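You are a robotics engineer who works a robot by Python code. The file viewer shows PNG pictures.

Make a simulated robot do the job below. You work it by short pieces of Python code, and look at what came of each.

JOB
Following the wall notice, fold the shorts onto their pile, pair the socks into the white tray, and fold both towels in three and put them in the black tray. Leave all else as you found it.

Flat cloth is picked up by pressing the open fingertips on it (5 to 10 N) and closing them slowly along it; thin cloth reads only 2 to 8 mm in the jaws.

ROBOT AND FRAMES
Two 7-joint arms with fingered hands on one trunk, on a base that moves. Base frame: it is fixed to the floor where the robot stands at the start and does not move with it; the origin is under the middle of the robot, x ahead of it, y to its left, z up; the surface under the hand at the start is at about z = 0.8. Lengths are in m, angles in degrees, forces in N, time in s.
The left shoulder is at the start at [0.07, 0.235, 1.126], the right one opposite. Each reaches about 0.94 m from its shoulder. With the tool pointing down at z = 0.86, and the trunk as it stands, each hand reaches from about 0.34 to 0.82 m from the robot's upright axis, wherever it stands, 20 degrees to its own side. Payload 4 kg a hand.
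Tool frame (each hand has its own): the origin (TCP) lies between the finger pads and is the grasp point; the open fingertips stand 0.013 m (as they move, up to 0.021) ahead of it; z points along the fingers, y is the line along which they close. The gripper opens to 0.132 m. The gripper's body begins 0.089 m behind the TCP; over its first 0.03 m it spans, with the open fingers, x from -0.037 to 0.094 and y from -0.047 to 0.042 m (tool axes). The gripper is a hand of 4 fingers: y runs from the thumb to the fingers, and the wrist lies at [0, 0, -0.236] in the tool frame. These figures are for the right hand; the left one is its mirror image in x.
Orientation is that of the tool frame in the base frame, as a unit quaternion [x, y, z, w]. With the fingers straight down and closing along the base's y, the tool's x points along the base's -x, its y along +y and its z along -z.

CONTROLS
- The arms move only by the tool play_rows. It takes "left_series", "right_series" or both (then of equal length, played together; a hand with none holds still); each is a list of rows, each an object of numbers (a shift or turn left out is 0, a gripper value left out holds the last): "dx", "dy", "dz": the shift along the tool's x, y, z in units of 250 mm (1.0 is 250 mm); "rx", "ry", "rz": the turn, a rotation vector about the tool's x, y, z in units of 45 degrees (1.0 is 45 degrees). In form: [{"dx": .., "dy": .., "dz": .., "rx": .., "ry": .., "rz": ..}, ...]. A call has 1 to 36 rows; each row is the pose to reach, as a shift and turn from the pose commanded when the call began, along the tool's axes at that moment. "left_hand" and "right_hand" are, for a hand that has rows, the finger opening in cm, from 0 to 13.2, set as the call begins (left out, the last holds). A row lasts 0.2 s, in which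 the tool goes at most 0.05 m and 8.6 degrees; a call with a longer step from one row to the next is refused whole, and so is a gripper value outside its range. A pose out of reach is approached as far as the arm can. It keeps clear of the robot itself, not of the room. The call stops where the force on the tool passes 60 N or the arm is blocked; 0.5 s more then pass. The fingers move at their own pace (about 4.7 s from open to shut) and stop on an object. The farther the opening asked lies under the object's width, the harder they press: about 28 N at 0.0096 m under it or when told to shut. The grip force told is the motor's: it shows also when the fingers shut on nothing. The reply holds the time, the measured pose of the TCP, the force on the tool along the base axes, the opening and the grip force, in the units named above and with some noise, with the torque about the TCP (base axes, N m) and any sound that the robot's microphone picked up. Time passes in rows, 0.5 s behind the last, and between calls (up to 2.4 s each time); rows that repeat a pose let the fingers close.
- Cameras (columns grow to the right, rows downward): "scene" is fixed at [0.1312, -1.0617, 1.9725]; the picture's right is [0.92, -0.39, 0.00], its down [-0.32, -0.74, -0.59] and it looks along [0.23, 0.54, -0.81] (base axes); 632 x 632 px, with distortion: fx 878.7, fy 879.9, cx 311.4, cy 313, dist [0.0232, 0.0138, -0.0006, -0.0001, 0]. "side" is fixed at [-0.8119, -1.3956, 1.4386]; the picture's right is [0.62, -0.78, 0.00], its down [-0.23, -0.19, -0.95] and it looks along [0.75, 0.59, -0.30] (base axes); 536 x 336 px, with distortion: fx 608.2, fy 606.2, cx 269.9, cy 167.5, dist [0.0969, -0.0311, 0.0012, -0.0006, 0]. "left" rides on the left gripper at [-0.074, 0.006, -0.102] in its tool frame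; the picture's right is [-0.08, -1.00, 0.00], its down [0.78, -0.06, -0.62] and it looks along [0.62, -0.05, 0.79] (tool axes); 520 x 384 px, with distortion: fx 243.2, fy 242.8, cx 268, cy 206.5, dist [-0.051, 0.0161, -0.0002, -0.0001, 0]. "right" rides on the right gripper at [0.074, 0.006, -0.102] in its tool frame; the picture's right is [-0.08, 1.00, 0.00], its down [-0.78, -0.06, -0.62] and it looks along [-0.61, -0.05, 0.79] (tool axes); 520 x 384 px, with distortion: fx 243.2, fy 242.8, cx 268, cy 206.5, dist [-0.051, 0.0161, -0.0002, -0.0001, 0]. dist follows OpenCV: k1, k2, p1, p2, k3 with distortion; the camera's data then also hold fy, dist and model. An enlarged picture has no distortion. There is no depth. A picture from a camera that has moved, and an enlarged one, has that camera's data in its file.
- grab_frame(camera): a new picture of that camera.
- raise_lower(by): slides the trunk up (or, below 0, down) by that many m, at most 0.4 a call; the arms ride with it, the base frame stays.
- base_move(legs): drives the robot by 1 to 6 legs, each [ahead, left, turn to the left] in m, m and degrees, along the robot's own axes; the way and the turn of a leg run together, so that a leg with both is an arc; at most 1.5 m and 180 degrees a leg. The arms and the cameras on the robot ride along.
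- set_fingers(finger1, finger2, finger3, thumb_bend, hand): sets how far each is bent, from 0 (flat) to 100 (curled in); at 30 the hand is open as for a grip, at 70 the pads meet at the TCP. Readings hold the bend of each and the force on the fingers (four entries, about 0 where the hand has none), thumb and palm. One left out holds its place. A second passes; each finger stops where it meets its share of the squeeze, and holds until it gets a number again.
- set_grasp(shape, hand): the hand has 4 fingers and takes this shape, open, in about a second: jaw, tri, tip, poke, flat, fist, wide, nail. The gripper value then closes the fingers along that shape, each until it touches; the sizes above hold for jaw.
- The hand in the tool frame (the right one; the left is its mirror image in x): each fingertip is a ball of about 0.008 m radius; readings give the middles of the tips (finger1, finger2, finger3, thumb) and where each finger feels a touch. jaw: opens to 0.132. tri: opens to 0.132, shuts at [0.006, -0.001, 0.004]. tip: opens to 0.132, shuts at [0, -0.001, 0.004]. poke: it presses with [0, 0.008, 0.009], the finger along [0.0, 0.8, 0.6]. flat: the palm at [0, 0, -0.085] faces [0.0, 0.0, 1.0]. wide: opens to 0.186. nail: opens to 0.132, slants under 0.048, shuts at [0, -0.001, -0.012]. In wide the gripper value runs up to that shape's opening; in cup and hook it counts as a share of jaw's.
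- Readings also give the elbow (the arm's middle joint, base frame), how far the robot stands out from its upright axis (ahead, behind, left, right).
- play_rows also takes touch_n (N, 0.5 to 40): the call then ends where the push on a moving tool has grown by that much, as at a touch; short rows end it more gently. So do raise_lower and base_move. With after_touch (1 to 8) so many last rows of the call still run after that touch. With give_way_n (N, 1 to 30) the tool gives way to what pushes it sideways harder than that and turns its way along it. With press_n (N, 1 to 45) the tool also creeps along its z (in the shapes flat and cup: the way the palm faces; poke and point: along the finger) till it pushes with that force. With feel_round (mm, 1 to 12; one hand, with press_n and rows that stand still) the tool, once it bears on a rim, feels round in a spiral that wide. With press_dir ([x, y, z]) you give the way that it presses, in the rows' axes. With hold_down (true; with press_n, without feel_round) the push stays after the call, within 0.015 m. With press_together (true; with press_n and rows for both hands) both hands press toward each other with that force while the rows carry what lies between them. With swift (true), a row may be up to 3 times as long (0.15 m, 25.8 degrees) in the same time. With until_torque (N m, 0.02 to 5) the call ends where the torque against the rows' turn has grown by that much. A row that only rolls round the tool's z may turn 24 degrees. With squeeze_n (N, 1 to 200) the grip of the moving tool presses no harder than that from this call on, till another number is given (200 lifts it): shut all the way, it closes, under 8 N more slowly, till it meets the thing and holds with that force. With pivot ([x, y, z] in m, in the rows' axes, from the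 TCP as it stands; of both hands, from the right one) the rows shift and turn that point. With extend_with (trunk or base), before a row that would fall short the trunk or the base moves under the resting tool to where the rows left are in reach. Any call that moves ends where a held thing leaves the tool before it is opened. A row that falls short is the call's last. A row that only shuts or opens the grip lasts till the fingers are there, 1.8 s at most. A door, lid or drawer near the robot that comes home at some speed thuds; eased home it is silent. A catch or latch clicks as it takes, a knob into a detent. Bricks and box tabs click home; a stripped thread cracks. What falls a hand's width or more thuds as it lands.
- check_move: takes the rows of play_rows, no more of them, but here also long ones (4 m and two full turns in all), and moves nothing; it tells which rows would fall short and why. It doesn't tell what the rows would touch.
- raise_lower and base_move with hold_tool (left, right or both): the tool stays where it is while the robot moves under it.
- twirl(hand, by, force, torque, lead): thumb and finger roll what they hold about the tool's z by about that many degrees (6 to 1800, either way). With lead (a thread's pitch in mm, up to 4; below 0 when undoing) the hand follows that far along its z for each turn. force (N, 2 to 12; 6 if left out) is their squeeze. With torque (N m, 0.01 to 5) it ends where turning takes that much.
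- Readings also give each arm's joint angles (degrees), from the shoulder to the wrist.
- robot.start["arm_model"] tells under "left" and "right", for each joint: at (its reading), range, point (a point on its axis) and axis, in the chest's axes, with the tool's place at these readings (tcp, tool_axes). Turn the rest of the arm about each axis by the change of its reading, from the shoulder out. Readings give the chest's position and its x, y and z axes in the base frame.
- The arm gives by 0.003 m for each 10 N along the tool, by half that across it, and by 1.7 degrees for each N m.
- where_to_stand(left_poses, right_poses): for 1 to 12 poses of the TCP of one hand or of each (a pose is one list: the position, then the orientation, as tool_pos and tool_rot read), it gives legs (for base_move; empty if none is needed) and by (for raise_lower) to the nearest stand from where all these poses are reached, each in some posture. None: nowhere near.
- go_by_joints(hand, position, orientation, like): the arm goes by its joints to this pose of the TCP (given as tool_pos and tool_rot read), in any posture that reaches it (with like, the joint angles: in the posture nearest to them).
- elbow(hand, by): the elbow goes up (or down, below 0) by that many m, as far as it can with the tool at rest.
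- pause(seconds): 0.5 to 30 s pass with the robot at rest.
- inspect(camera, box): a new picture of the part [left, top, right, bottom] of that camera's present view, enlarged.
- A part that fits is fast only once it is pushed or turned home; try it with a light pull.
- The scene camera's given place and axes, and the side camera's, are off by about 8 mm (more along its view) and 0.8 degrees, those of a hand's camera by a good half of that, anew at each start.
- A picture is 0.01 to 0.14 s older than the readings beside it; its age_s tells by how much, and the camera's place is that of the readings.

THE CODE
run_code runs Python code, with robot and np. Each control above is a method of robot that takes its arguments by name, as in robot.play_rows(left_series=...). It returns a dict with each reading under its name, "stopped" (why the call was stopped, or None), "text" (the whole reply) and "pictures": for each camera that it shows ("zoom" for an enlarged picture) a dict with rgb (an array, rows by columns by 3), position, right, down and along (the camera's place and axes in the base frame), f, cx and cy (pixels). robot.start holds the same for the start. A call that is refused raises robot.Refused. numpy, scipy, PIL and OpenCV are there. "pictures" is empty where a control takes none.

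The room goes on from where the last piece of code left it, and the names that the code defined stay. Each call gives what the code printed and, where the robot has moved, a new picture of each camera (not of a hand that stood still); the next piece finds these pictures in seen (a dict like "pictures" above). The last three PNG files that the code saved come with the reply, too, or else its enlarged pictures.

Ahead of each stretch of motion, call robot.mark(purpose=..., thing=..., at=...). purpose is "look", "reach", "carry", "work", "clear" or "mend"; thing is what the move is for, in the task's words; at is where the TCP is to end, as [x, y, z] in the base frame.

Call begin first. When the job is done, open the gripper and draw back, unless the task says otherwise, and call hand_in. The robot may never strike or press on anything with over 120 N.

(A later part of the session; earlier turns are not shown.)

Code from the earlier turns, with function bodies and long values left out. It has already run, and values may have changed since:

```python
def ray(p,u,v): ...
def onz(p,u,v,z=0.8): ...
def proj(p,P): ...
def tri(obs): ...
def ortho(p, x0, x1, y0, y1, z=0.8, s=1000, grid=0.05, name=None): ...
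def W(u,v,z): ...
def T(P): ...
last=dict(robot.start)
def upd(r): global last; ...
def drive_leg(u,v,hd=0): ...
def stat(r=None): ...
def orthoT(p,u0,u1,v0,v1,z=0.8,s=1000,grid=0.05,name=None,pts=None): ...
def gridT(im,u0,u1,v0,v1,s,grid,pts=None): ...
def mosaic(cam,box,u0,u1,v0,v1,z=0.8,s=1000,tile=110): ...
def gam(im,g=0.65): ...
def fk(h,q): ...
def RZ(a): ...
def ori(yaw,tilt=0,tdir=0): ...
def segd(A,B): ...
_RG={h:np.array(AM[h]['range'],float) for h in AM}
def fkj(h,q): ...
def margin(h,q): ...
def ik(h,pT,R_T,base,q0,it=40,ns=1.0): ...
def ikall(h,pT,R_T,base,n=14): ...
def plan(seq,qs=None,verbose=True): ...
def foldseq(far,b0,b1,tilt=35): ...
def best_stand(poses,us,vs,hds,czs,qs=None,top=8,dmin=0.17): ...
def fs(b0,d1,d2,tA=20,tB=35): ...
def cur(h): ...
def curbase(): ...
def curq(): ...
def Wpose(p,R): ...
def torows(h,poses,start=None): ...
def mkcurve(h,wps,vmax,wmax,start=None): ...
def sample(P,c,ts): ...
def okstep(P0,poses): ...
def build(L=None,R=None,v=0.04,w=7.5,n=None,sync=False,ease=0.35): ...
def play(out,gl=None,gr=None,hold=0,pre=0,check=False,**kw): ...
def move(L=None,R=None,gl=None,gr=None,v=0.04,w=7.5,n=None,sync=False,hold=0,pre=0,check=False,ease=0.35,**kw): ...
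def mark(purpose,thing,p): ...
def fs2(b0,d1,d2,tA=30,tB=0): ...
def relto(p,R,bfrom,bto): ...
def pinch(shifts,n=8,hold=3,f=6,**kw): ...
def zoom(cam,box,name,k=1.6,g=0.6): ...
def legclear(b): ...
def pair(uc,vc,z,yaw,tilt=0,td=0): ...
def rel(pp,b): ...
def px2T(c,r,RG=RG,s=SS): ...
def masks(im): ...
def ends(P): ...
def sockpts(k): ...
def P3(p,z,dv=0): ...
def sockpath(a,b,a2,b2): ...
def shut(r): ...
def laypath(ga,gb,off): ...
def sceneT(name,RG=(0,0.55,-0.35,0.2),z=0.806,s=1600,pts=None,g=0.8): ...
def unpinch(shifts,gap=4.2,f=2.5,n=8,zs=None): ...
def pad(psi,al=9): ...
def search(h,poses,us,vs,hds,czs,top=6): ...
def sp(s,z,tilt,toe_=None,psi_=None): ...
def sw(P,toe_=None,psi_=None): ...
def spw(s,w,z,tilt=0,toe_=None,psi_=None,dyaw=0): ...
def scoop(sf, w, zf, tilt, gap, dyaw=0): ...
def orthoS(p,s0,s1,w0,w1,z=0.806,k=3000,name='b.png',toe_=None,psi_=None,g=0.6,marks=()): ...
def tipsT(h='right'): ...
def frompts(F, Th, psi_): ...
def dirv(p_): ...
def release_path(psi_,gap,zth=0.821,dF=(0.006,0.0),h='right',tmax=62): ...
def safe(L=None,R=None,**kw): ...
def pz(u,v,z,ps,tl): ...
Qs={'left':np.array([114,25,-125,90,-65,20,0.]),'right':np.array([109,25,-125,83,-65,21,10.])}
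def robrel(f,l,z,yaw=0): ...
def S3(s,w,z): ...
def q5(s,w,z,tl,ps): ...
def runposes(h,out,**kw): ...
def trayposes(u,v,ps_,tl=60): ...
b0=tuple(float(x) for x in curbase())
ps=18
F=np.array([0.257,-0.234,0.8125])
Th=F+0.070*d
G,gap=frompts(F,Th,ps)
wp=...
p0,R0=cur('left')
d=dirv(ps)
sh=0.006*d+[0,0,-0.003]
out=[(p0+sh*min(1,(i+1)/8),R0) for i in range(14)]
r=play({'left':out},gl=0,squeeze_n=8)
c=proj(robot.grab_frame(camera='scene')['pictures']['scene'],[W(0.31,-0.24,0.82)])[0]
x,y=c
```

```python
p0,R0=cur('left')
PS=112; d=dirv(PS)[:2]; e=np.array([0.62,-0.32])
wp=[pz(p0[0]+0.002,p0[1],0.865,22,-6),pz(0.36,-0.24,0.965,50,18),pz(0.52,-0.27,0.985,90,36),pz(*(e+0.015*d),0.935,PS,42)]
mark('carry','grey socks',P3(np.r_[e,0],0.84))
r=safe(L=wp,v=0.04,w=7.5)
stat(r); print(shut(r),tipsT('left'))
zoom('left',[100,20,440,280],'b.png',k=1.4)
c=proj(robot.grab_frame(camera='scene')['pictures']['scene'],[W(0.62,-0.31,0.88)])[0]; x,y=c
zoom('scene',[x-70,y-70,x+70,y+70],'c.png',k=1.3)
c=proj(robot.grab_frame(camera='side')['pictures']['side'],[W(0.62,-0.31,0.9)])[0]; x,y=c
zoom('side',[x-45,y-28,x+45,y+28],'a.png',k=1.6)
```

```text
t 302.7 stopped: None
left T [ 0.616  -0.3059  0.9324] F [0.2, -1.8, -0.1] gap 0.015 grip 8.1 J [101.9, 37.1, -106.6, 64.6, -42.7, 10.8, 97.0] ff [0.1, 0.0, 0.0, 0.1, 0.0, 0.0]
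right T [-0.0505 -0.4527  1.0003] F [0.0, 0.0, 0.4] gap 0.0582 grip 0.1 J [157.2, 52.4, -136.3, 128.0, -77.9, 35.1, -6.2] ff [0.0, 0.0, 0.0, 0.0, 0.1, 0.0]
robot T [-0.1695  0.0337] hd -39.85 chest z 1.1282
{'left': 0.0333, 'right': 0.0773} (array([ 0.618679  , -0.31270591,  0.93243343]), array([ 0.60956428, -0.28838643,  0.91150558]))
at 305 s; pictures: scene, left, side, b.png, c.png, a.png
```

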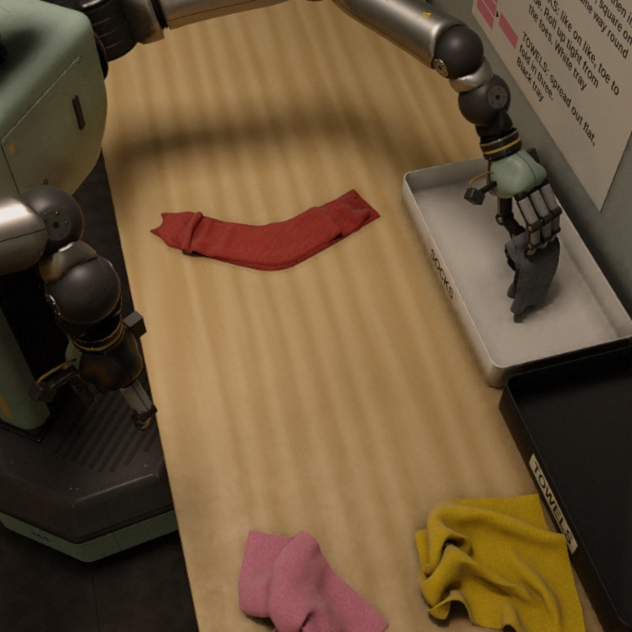

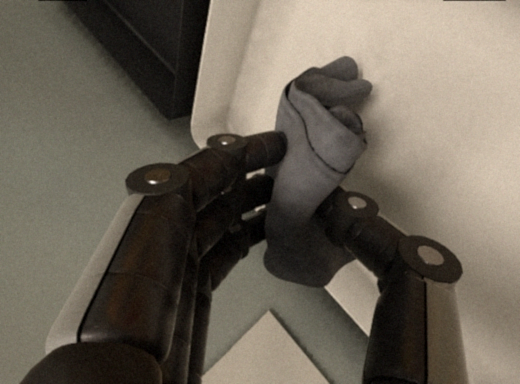

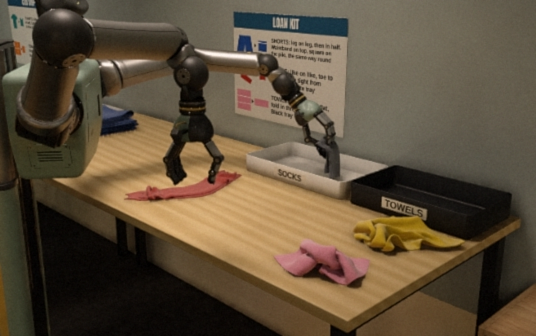

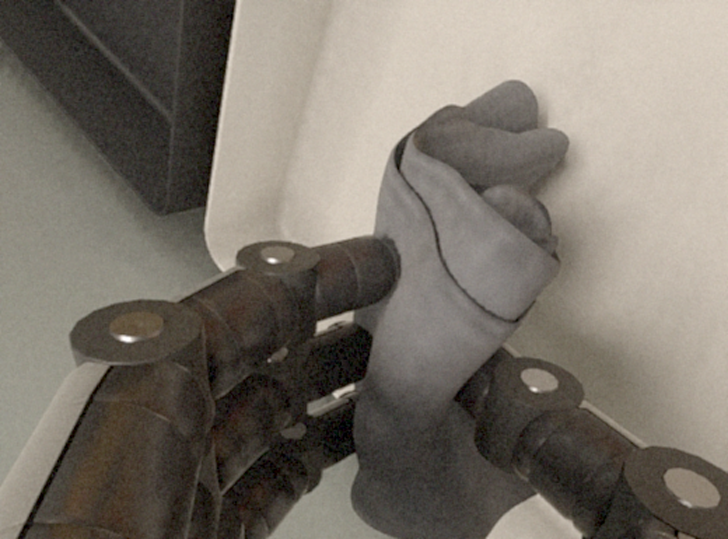

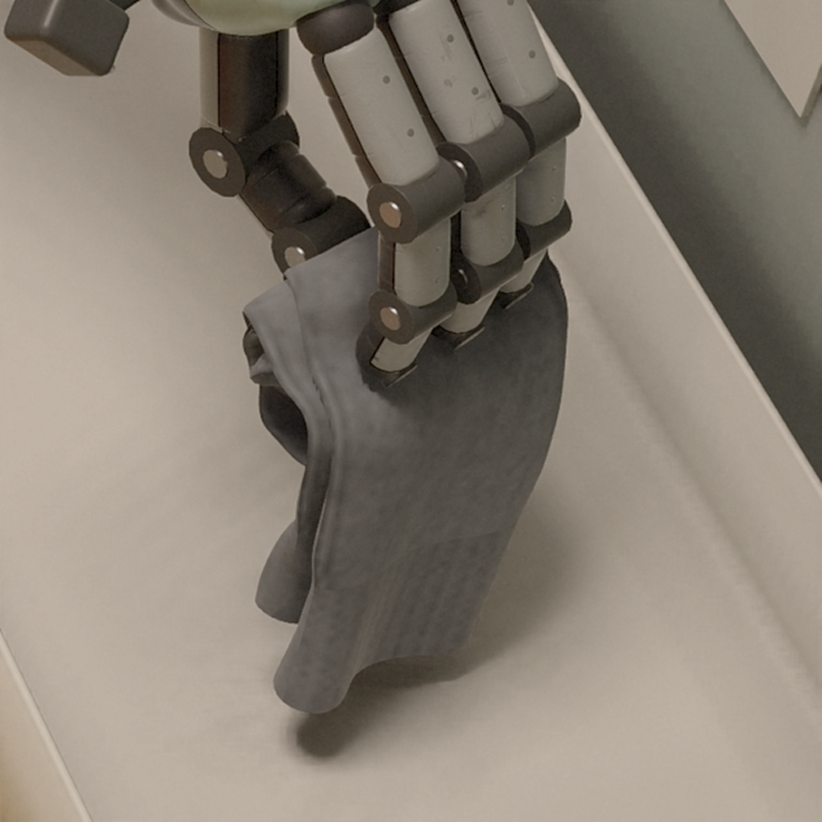

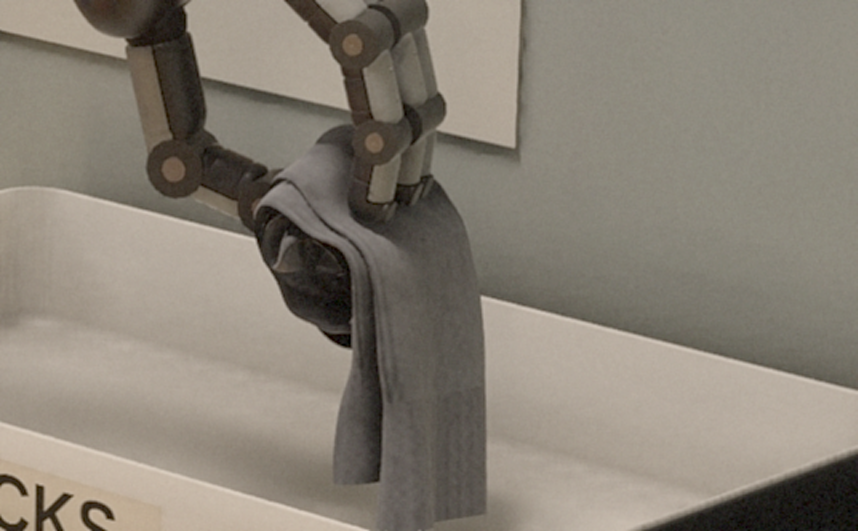

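```python
p0,R0=cur('left'); a=p0[:2]; d=dirv(PS)[:2]
wp=[pz(*(a-0.030*d),0.908,PS,43),pz(*(a-0.066*d),0.868,PS,48),pz(*(a-0.064*d),0.853,PS,54),pz(*(a-0.050*d),0.847,PS,64)]
mark('carry','grey socks',wp[-1][0])
r=safe(L=wp,v=0.018,w=6)
stat(r); print(shut(r),tipsT('left'))
zoom('left',[100,20,440,280],'b.png',k=1.4)
c=proj(robot.grab_frame(camera='scene')['pictures']['scene'],[W(0.63,-0.34,0.83)])[0]; x,y=c
zoom('scene',[x-60,y-60,x+60,y+60],'c.png',k=1.3)
c=proj(robot.grab_frame(camera='side')['pictures']['side'],[W(0.62,-0.34,0.85)])[0]; x,y=c
zoom('side',[x-45,y-28,x+45,y+28],'a.png',k=1.6)
```

```text
t 306.8 stopped: None
left T [ 0.6355 -0.3519  0.8467] F [0.5, -3.0, 1.2] gap 0.0144 grip 7.9 J [81.2, 38.5, -102.1, 63.0, -6.8, 2.9, 90.3] ff [0.0, 0.0, 0.1, 0.1, 0.1, 0.0]
right T [-0.0502 -0.4532  1.0001] F [0.3, 0.0, 0.4] gap 0.0582 grip 0.0 J [157.3, 52.3, -136.3, 127.8, -78.0, 35.3, -6.3] ff [0.1, 0.0, 0.1, 0.0, 0.0, 0.0]
robot T [-0.1695  0.0337] hd -39.85 chest z 1.1269
{'left': 0.0329, 'right': 0.0773} (array([ 0.63855965, -0.35829968,  0.84937638]), array([ 0.63301862, -0.34367328,  0.82039543]))
at 307 s; pictures: scene, left, side, b.png, c.png, a.png
```

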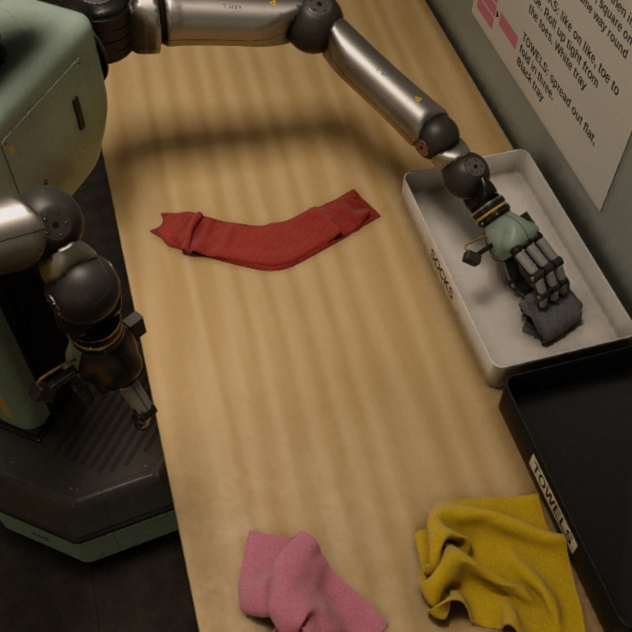

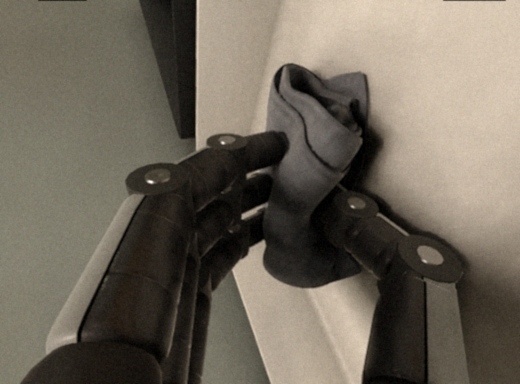

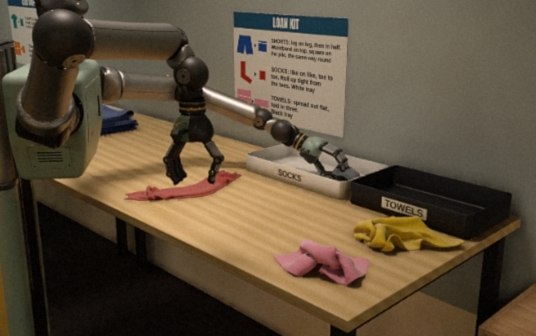

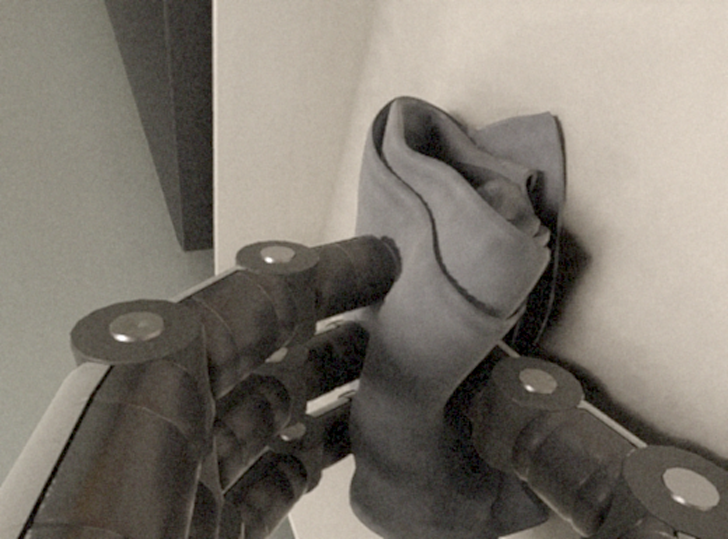

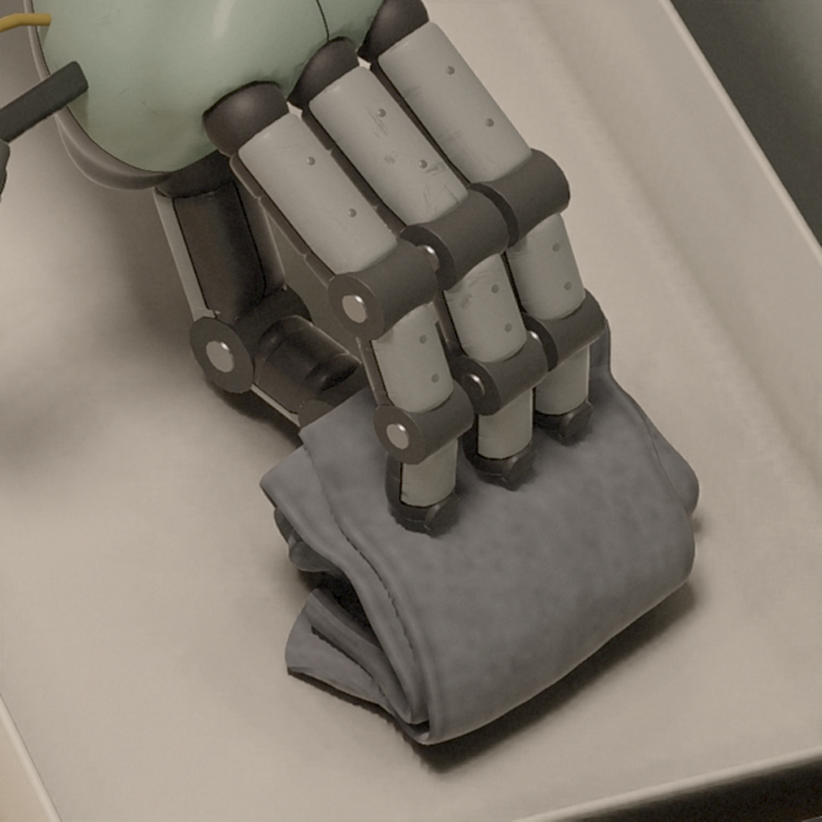

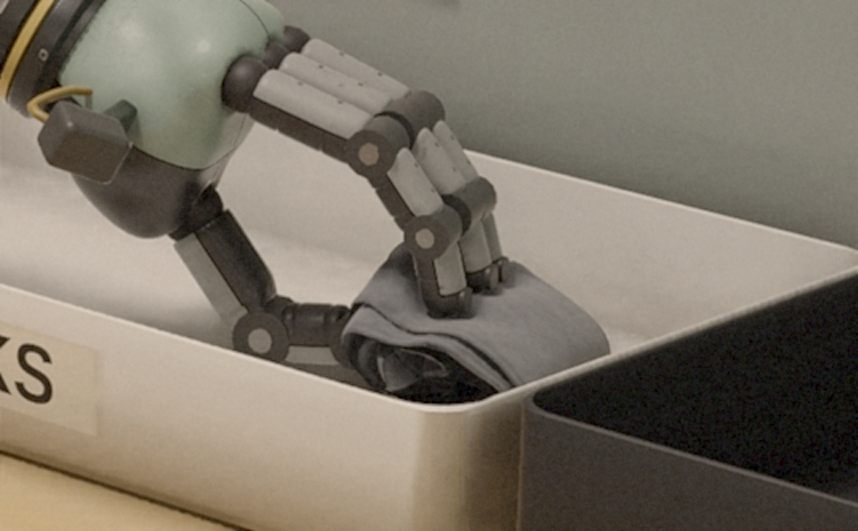

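```python
def release2(h,psi_,gap=0.046,zth=0.820,tend=44,dF=-0.002,away=0.035):
    Fc,Tc=tipsT(h); d=dirv(psi_); D0=np.linalg.norm(Fc-Tc); D1=gap+0.017; n=int(np.ceil((D1-D0)/0.0056))+1; out=[]
    t0=np.degrees(np.arctan2(Fc[2]-Tc[2],(Tc-Fc)@d))
    for i in range(n+1):
        k=min(1,(i+0.5)/n); Dd=D0+(D1-D0)*k; tl=np.radians(t0+(tend-t0)*min(1,k*1.3))
        F=Fc+k*dF*d; F[2]=Tc[2]+(zth-Tc[2])*k+Dd*np.sin(tl)
        out.append(frompts(F,F+d*Dd*np.cos(tl)-[0,0,Dd*np.sin(tl)],psi_)[0])
    p,Rm=out[-1]
    for k in (0.25,0.6,1.0): out.append((p+d*away*k+[0,0,0.012*k*k],Rm))
    return out
out=release2('left',PS)
p,Rm=out[-1]
out+= [(p+dirv(PS)*0.010+[0,0,0.02],Rm),(p+dirv(PS)*0.02+[0,0,0.05],Rm),(p+dirv(PS)*0.03+[-0.005,0,0.085],Rm),(p+dirv(PS)*0.04+[-0.01,0,0.11],Rm)]
mark('clear','grey socks',out[-1][0])
r=runposes('left',out,gl=4.6)
stat(r); print(shut(r),tipsT('left'))
zoom('left',[100,0,440,260],'b.png',k=1.4)
c=proj(robot.grab_frame(camera='scene')['pictures']['scene'],[W(0.63,-0.35,0.83)])[0]; x,y=c
zoom('scene',[x-53,y-53,x+53,y+53],'c.png',k=1.3)
sceneT('a.png',RG=(0.5,0.76,-0.47,-0.2),z=0.825,s=2800)
```

```text
t 311.2 stopped: None
left T [ 0.5915 -0.2667  0.9676] F [0.3, -2.3, 0.5] gap 0.0458 grip 0.0 J [105.8, 47.0, -104.0, 79.3, -45.3, 6.3, 99.2] ff [0.0, 0.0, 0.0, 0.0, 0.0, 0.1]
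right T [-0.05   -0.4529  1.0002] F [0.3, 0.1, 0.2] gap 0.0582 grip 0.0 J [157.2, 52.3, -136.3, 127.8, -77.9, 35.3, -6.3] ff [0.1, 0.0, 0.1, 0.1, 0.0, 0.1]
robot T [-0.1695  0.0337] hd -39.85 chest z 1.1273
{'left': 0.0639, 'right': 0.0773} (array([ 0.60100995, -0.29089773,  0.98515693]), array([ 0.58345446, -0.24732218,  0.94181922]))
at 311 s; pictures: scene, left, side, b.png, c.png, a.png
```

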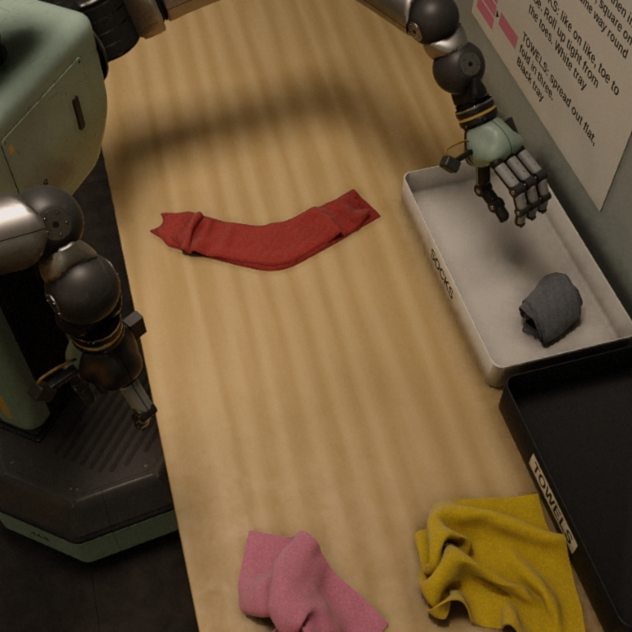

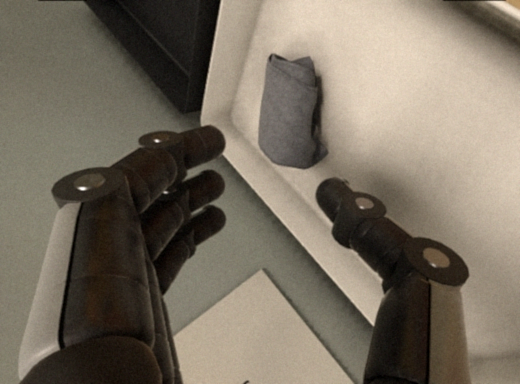

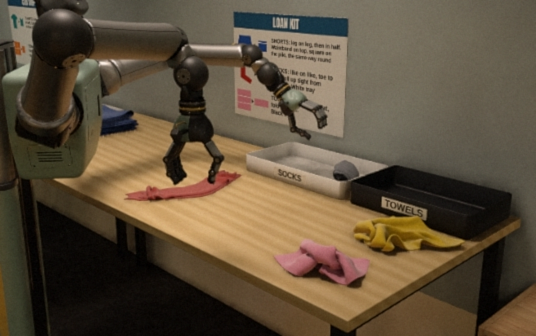

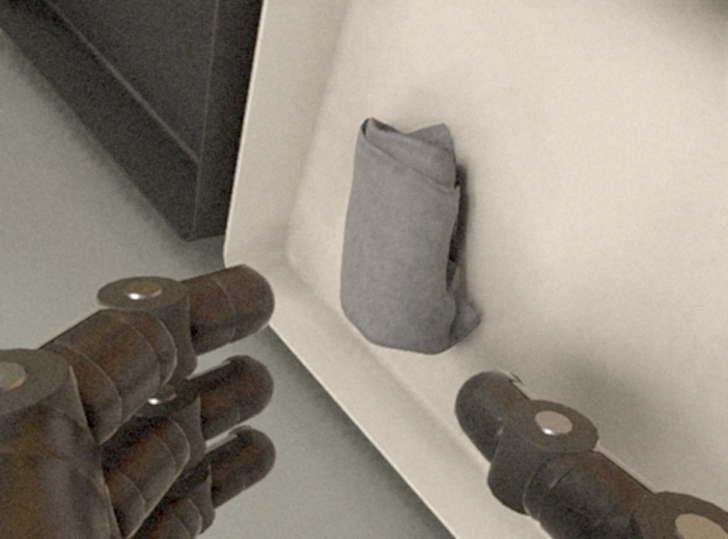

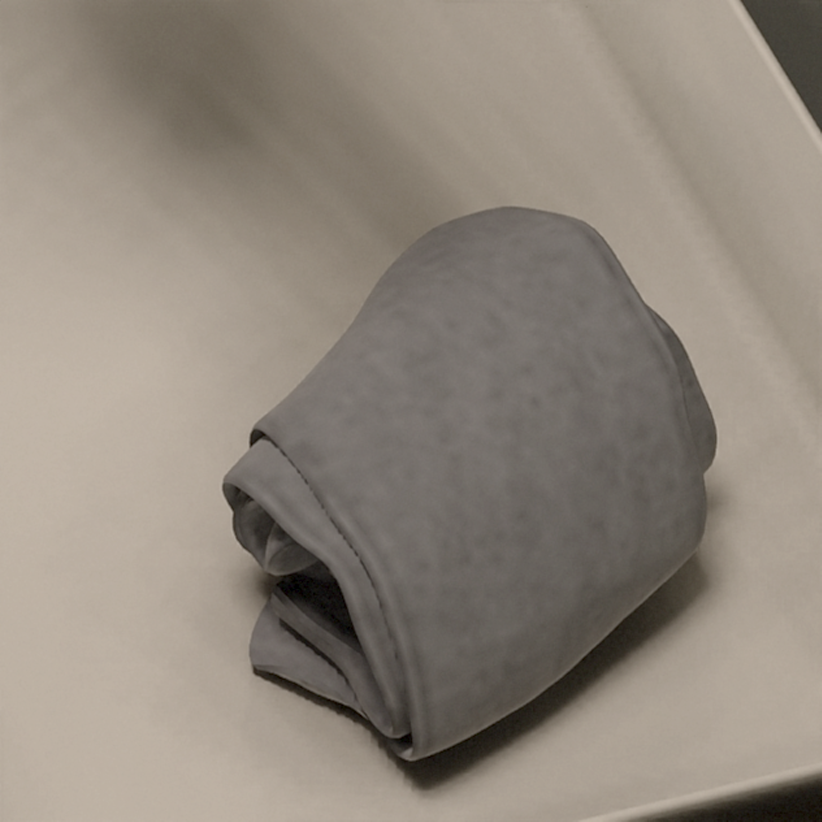

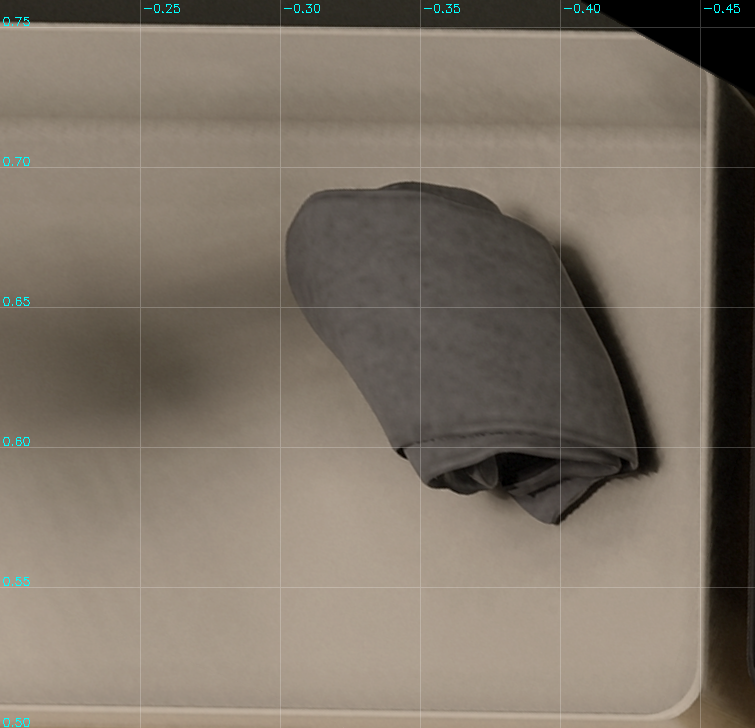

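```python
sceneT('a.png',RG=(0.0,0.5,-0.25,0.1),s=2200)
c=proj(robot.grab_frame(camera='scene')['pictures']['scene'],[W(0.11,-0.02,0.81)])[0]; x,y=c
zoom('scene',[x-53,y-53,x+53,y+53],'b.png',k=1.5)
c=proj(robot.grab_frame(camera='side')['pictures']['side'],[W(0.12,-0.02,0.81)])[0]; x,y=c
zoom('side',[x-45,y-28,x+45,y+28],'c.png',k=1.8)
```

```text
at 311 s; pictures: a.png, b.png, c.png
```

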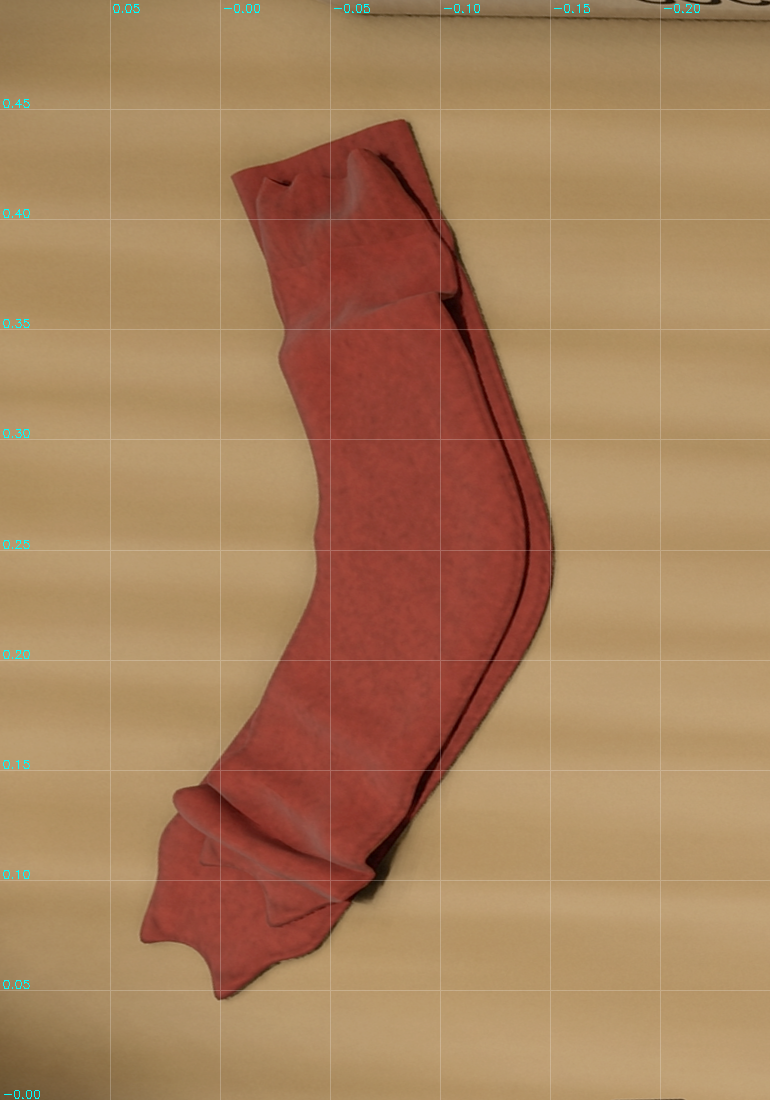

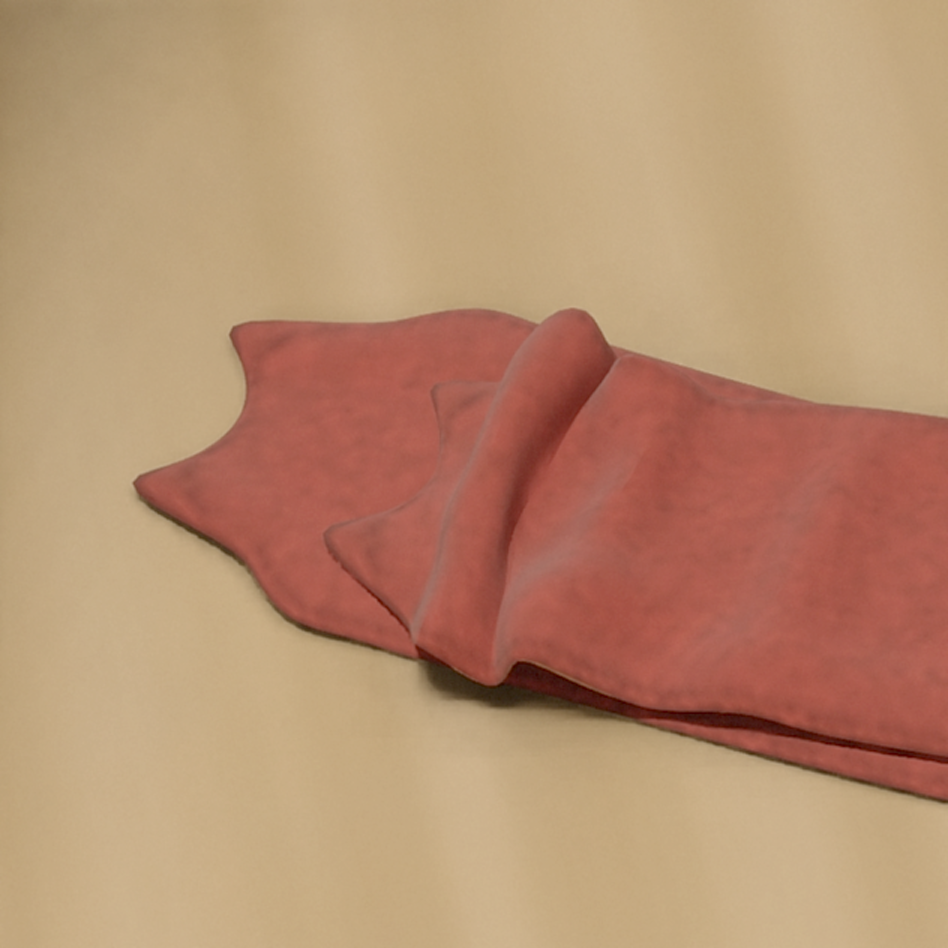

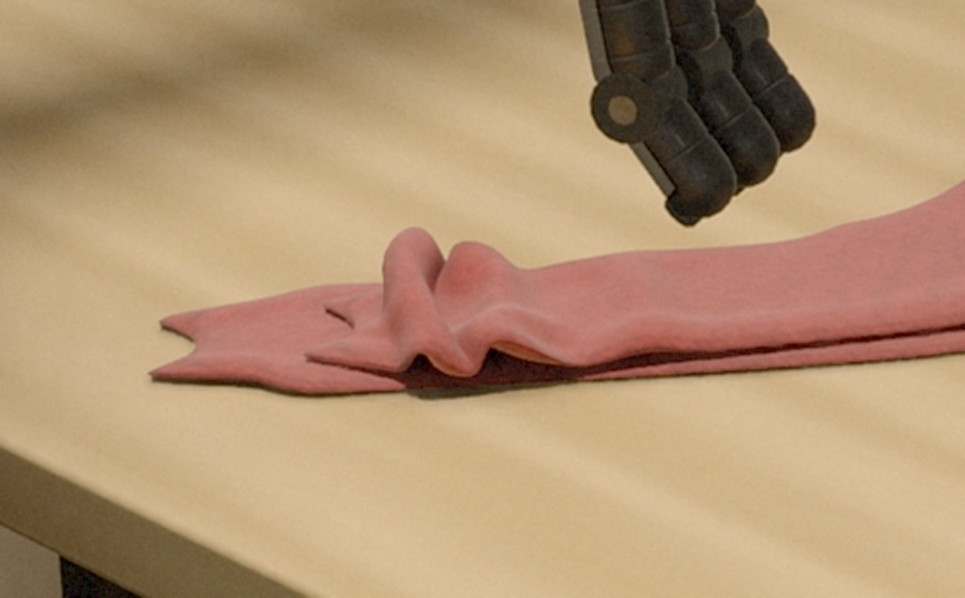

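```python
def flipposes(u,v,ps_,dps=0,tl=62):
    d=dirv(ps_+dps)[:2]; b=np.array([u,v])
    return [pz(u,v,0.825,ps_,-25),pz(*(b+0.017*d),0.86,ps_+dps/2,15),pz(*(b+0.06*d),0.843,ps_+dps,tl)]
FP=flipposes(0.08,0.0,-34)+flipposes(0.16,-0.055,-30,15)+flipposes(0.21,-0.085,-12,25)+flipposes(0.26,-0.09,15,5,66)
res=search('left',FP,[-0.28,-0.22,-0.16],[0.2,0.28,0.36,0.44],[-45,-60,-75],[1.13,1.2],top=10)
print(last['robot stands out'] if 'robot stands out' in last else [k for k in last.keys()])
```

```text
left [(8.3, (-0.16, 0.28, -60, 1.2)), (7.0, (-0.16, 0.28, -60, 1.13)), (6.9, (-0.16, 0.36, -75, 1.13)), (6.8, (-0.16, 0.36, -75, 1.2)), (3.5, (-0.16, 0.2, -45, 1.2)), (2.8, (-0.16, 0.28, -45, 1.13)), (2.6, (-0.16, 0.28, -75, 1.2)), (2.4, (-0.16, 0.36, -60, 1.13)), (2.2, (-0.16, 0.2, -45, 1.13)), (1.1, (-0.16, 0.44, -75, 1.2))]
['stopped', 'text', 'time_s', 'left_tool_pos', 'left_tool_rot', 'left_force', 'left_moment', 'left_finger_gap', 'left_grip_force', 'left_shape', 'left_bend', 'left_finger forces', 'left_fingertips', 'left_joint angles', 'left_elbow', 'right_tool_pos', 'right_tool_rot', 'right_force', 'right_moment', 'right_finger_gap', 'right_grip_force', 'right_shape', 'right_bend', 'right_finger forces', 'right_fingertips', 'right_joint angles', 'right_elbow', 'trunk travel left (down, up)', 'robot x, y, heading', 'stands out', 'chest position', 'chest axes', 'pictures', 'arm_model', "left joints allow a turn about the tool's z of", "right joints allow a turn about the tool's z of", 'left_mean force', 'right_mean force', 'left_touch', 'right_touch', 'right hand out of reach, approached as far as the arm can']
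at 311 s; pictures: none, as the robot has not moved
```

```python
print(last['stands out'], last['trunk travel left (down, up)'])
for b_ in [(-0.16,0.28,-60,1.128),(-0.13,0.30,-65,1.128)]:
    plan([(b_,x,None) for x in FP],qs=Qs)
    print()
res=search('left',FP,[-0.16,-0.13],[0.24,0.28,0.32,0.36],[-55,-62,-70],[1.13,1.17],top=10)
```

```text
[0.82, 0.29, 0.54, 0.58] [-0.608, 0.332]
(-0.16, 0.28, -60, 1.128)  l m=7 q=[126, -7, -120, 137, -65, -4, 72] el=[0.16, 0.06, 1.32]
(-0.16, 0.28, -60, 1.128)  l m=23 q=[119, 26, -119, 121, -56, 28, 30] el=[0.33, 0.15, 1.27]
(-0.16, 0.28, -60, 1.128)  l m=10 q=[103, 16, -137, 77, -55, 83, -6] el=[0.31, 0.09, 1.18]
(-0.16, 0.28, -60, 1.128)  l m=17 q=[123, 6, -127, 127, -66, -6, 54] el=[0.24, 0.08, 1.3]
(-0.16, 0.28, -60, 1.128)  l m=24 q=[118, 30, -123, 107, -60, 32, 24] el=[0.35, 0.17, 1.26]
(-0.16, 0.28, -60, 1.128)  l m=10 q=[101, 26, -137, 67, -50, 86, 3] el=[0.35, 0.13, 1.17]
(-0.16, 0.28, -60, 1.128)  l m=16 q=[121, 7, -130, 114, -68, 2, 57] el=[0.25, 0.08, 1.29]
(-0.16, 0.28, -60, 1.128)  l m=24 q=[116, 36, -122, 102, -60, 29, 38] el=[0.37, 0.19, 1.24]
(-0.16, 0.28, -60, 1.128)  l m=33 q=[92, 53, -114, 81, -44, 64, 28] el=[0.42, 0.27, 1.12]
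(-0.16, 0.28, -60, 1.128)  l m=13 q=[118, 6, -134, 100, -71, 14, 69] el=[0.25, 0.08, 1.27]
(-0.16, 0.28, -60, 1.128)  l m=23 q=[116, 41, -122, 100, -61, 27, 48] el=[0.39, 0.22, 1.23]
(-0.16, 0.28, -60, 1.128)  l m=33 q=[90, 56, -114, 75, -39, 69, 31] el=[0.42, 0.29, 1.11]

(-0.13, 0.3, -65, 1.128)  l m=9 q=[126, -9, -119, 135, -66, -1, 77] el=[0.16, 0.05, 1.32]
(-0.13, 0.3, -65, 1.128)  l m=22 q=[119, 27, -119, 122, -55, 27, 36] el=[0.36, 0.14, 1.27]
(-0.13, 0.3, -65, 1.128)  l m=16 q=[101, 23, -131, 82, -55, 77, 1] el=[0.36, 0.09, 1.17]
(-0.13, 0.3, -65, 1.128)  l m=17 q=[123, 4, -127, 127, -66, -4, 59] el=[0.24, 0.07, 1.3]
(-0.13, 0.3, -65, 1.128)  l m=24 q=[118, 32, -122, 110, -60, 30, 29] el=[0.38, 0.16, 1.26]
(-0.13, 0.3, -65, 1.128)  l m=17 q=[99, 34, -130, 73, -53, 79, 6] el=[0.4, 0.14, 1.16]
(-0.13, 0.3, -65, 1.128)  l m=16 q=[121, 6, -130, 115, -68, 4, 62] el=[0.26, 0.07, 1.29]
(-0.13, 0.3, -65, 1.128)  l m=24 q=[117, 39, -122, 106, -60, 27, 43] el=[0.4, 0.18, 1.24]
(-0.13, 0.3, -65, 1.128)  l m=35 q=[91, 59, -112, 88, -40, 59, 34] el=[0.46, 0.28, 1.12]
(-0.13, 0.3, -65, 1.128)  l m=12 q=[119, 7, -134, 102, -72, 15, 73] el=[0.27, 0.06, 1.28]
(-0.13, 0.3, -65, 1.128)  l m=23 q=[116, 45, -122, 104, -61, 24, 53] el=[0.42, 0.21, 1.23]
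(-0.13, 0.3, -65, 1.128)  l m=35 q=[89, 63, -112, 84, -34, 63, 37] el=[0.46, 0.3, 1.11]

left [(12.3, (-0.13, 0.32, -62, 1.13)), (11.3, (-0.13, 0.32, -70, 1.17)), (11.0, (-0.13, 0.32, -62, 1.17)), (10.5, (-0.13, 0.36, -70, 1.17)), (10.5, (-0.13, 0.36, -70, 1.13)), (9.9, (-0.16, 0.32, -70, 1.17)), (9.5, (-0.13, 0.28, -62, 1.17)), (9.0, (-0.13, 0.32, -70, 1.13)), (8.6, (-0.13, 0.28, -55, 1.13)), (8.6, (-0.16, 0.28, -62, 1.17))]
at 311 s; pictures: none, as the robot has not moved
```

```python
toe=np.array([0.066,0.013]); psi=-34
ps=-33; d=dirv(ps)
F=P3(np.r_[toe-0.021*d[:2],0],0.8095); Th=P3(np.r_[toe+0.050*d[:2],0],0.8175)
G,gap=frompts(F,Th,ps); print(G[0],gap)
mark('reach','red socks',G[0])
r=upd(robot.base_move(legs=[drive_leg(-0.145,0.31,-63)]))
stat(r)
p0,R0=cur('left')
wp=[pz(0.25,-0.12,0.96,25,10),(G[0]+[0.004,-0.003,0.07],G[1]),(G[0]+[0,0,0.035],G[1])]
r=safe(L=wp,v=0.045,w=8,gl=gap*100)
stat(r); print(tipsT('left'))
z=zoom('left',[100,20,440,280],'b.png',k=1.4)
orthoT(z,0.02,0.22,-0.12,0.08,z=0.806,s=4000,name='a.png',pts=[F[:2],Th[:2]])
c=proj(robot.grab_frame(camera='scene')['pictures']['scene'],[W(0.11,-0.02,0.82)])[0]; x,y=c
zoom('scene',[x-55,y-55,x+55,y+55],'c.png',k=1.3)
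```

```text
[0.0776912  0.00540764 0.81846856] 0.054449282711585015
t 313.0 stopped: None
left T [ 0.4384 -0.2558  0.9682] F [-0.5, -1.6, 0.6] gap 0.0458 grip 0.0 J [105.6, 46.6, -104.0, 78.8, -45.3, 6.5, 99.2] ff [0.0, 0.0, 0.0, 0.0, 0.0, 0.0]
right T [-0.2252 -0.1786  1.0007] F [0.2, 0.4, 0.2] gap 0.0582 grip 0.1 J [156.9, 52.1, -136.4, 127.5, -77.8, 35.1, -6.4] ff [0.1, 0.0, 0.0, 0.0, 0.1, 0.0]
robot T [-0.146   0.3137] hd -62.25 chest z 1.1274
t 318.7 stopped: None
left T [0.0786 0.0043 0.8528] F [0.2, -0.1, 0.4] gap 0.0536 grip 0.0 J [119.4, 14.7, -111.4, 129.8, -67.0, 9.7, 51.4] ff [0.0, 0.0, 0.0, 0.0, 0.1, 0.1]
right T [-0.2271 -0.1806  0.9997] F [0.4, -0.2, 0.3] gap 0.0582 grip 0.1 J [157.1, 52.2, -136.3, 127.7, -77.9, 35.3, -6.3] ff [0.1, 0.0, 0.0, 0.0, 0.0, 0.0]
robot T [-0.146   0.3137] hd -62.25 chest z 1.1274
(array([0.04926962, 0.02329933, 0.84410674]), array([ 0.10931871, -0.0151257 ,  0.85269243]))
at 319 s; pictures: scene, right, left, side, b.png, a.png, c.png
```

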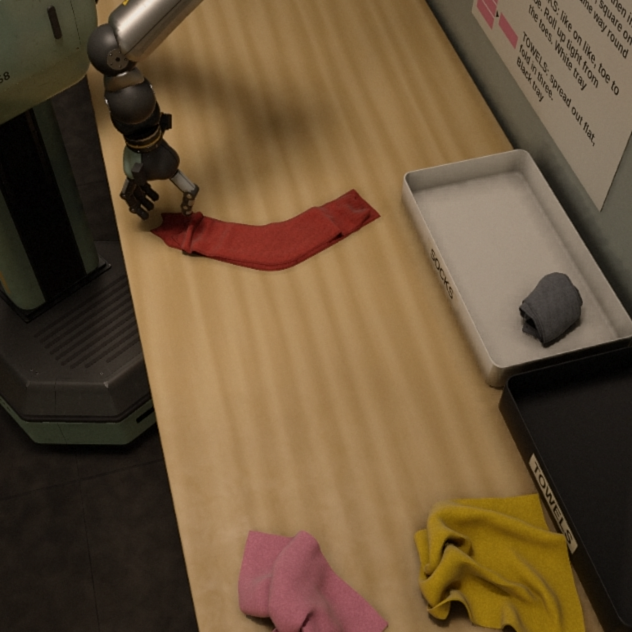

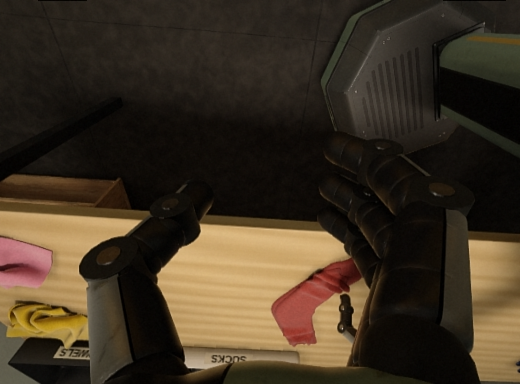

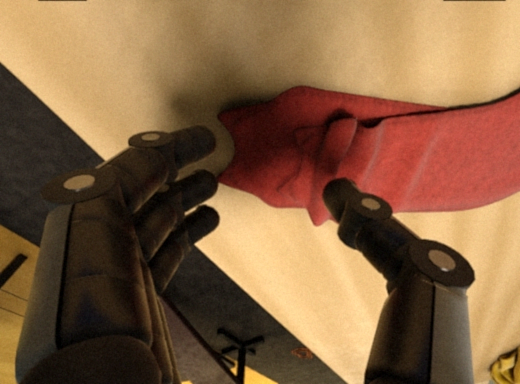

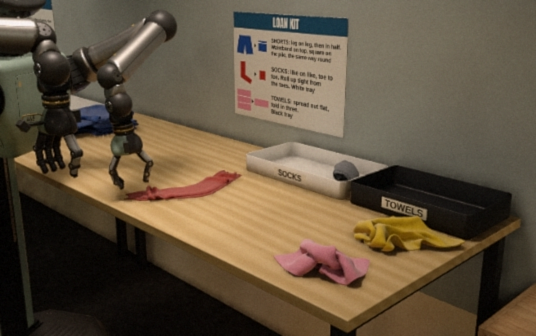

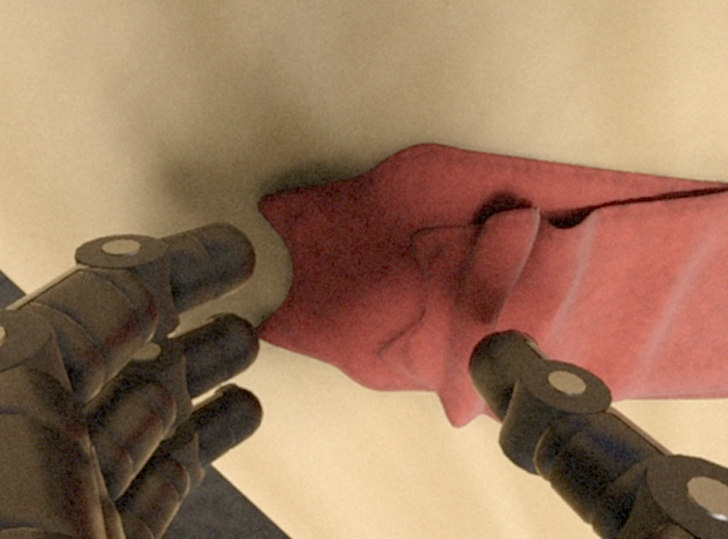

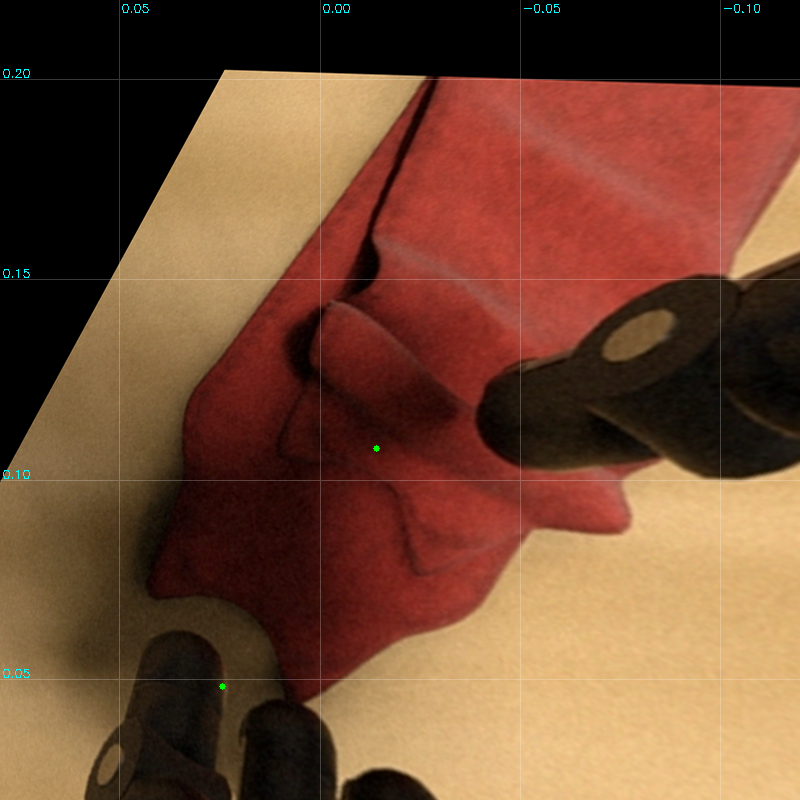

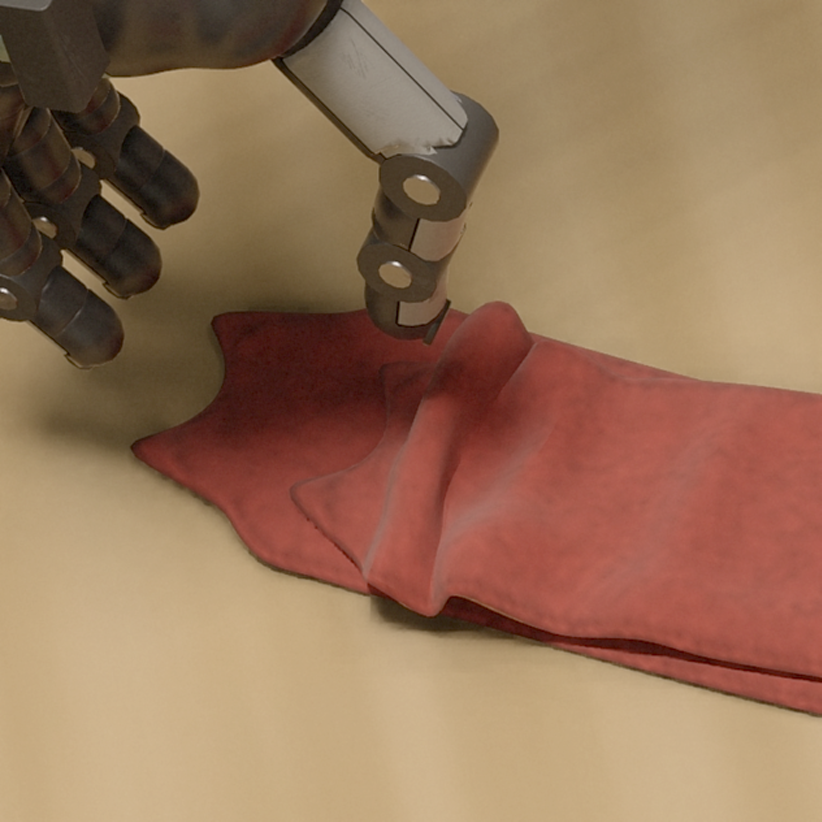

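```python
d=dirv(ps)
Th=np.array([0.101,-0.021,0.8165]); F=Th-0.071*d; F[2]=0.8185
G,gap=frompts(F,Th,ps)
mark('work','red socks',G[0]-0.036*d)
r=safe(L=[(G[0]-0.006*d+[0,0,0.012],G[1]),G],v=0.012)
stat(r); print(tipsT('left'))
p0,R0=cur('left')
out=[(p0,R0)]*2+[(p0-d*0.018*(i+1)/4,R0) for i in range(4)]
r=play({'left':out},press_n=1.5)
stat(r); print(tipsT('left'))
z=zoom('left',[100,20,440,280],'b.png',k=1.4)
orthoT(z,0.0,0.2,-0.12,0.08,z=0.806,s=4000,name='a.png',pts=[F[:2],Th[:2]])
c=proj(robot.grab_frame(camera='scene')['pictures']['scene'],[W(0.11,-0.02,0.82)])[0]; x,y=c
zoom('scene',[x-55,y-55,x+55,y+55],'c.png',k=1.3)
```

```text
t 319.8 stopped: None
left T [ 0.0707 -0.0014  0.8223] F [0.1, 0.0, 0.3] gap 0.0536 grip 0.0 J [113.7, 17.3, -113.6, 124.7, -63.1, 10.7, 44.5] ff [0.0, 0.0, 0.1, 0.0, 0.0, 0.1]
right T [-0.2273 -0.1806  0.9997] F [0.4, -0.2, 0.3] gap 0.0582 grip 0.0 J [157.2, 52.2, -136.3, 127.7, -77.9, 35.3, -6.3] ff [0.0, 0.0, 0.0, 0.0, 0.0, 0.0]
robot T [-0.146   0.3137] hd -62.25 chest z 1.1274
(array([0.04061449, 0.0180529 , 0.81842831]), array([ 0.10109935, -0.02062937,  0.8172648 ]))
t 321.5 stopped: None
left T [0.0563 0.0081 0.8196] F [0.3, -0.4, 1.1] gap 0.0538 grip 0.0 J [113.0, 15.7, -112.6, 126.4, -63.2, 9.5, 47.8] ff [0.1, 0.0, 0.1, 0.0, 0.0, 0.0]
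right T [-0.2272 -0.1807  0.9997] F [0.3, -0.1, 0.3] gap 0.0582 grip 0.1 J [157.1, 52.2, -136.3, 127.7, -77.9, 35.3, -6.3] ff [0.0, 0.1, 0.0, 0.0, 0.0, 0.0]
robot T [-0.146   0.3137] hd -62.25 chest z 1.1274
(array([0.026196  , 0.02753959, 0.81572831]), array([ 0.08705056, -0.01221874,  0.81444061]))
at 322 s; pictures: scene, left, side, b.png, a.png, c.png
```

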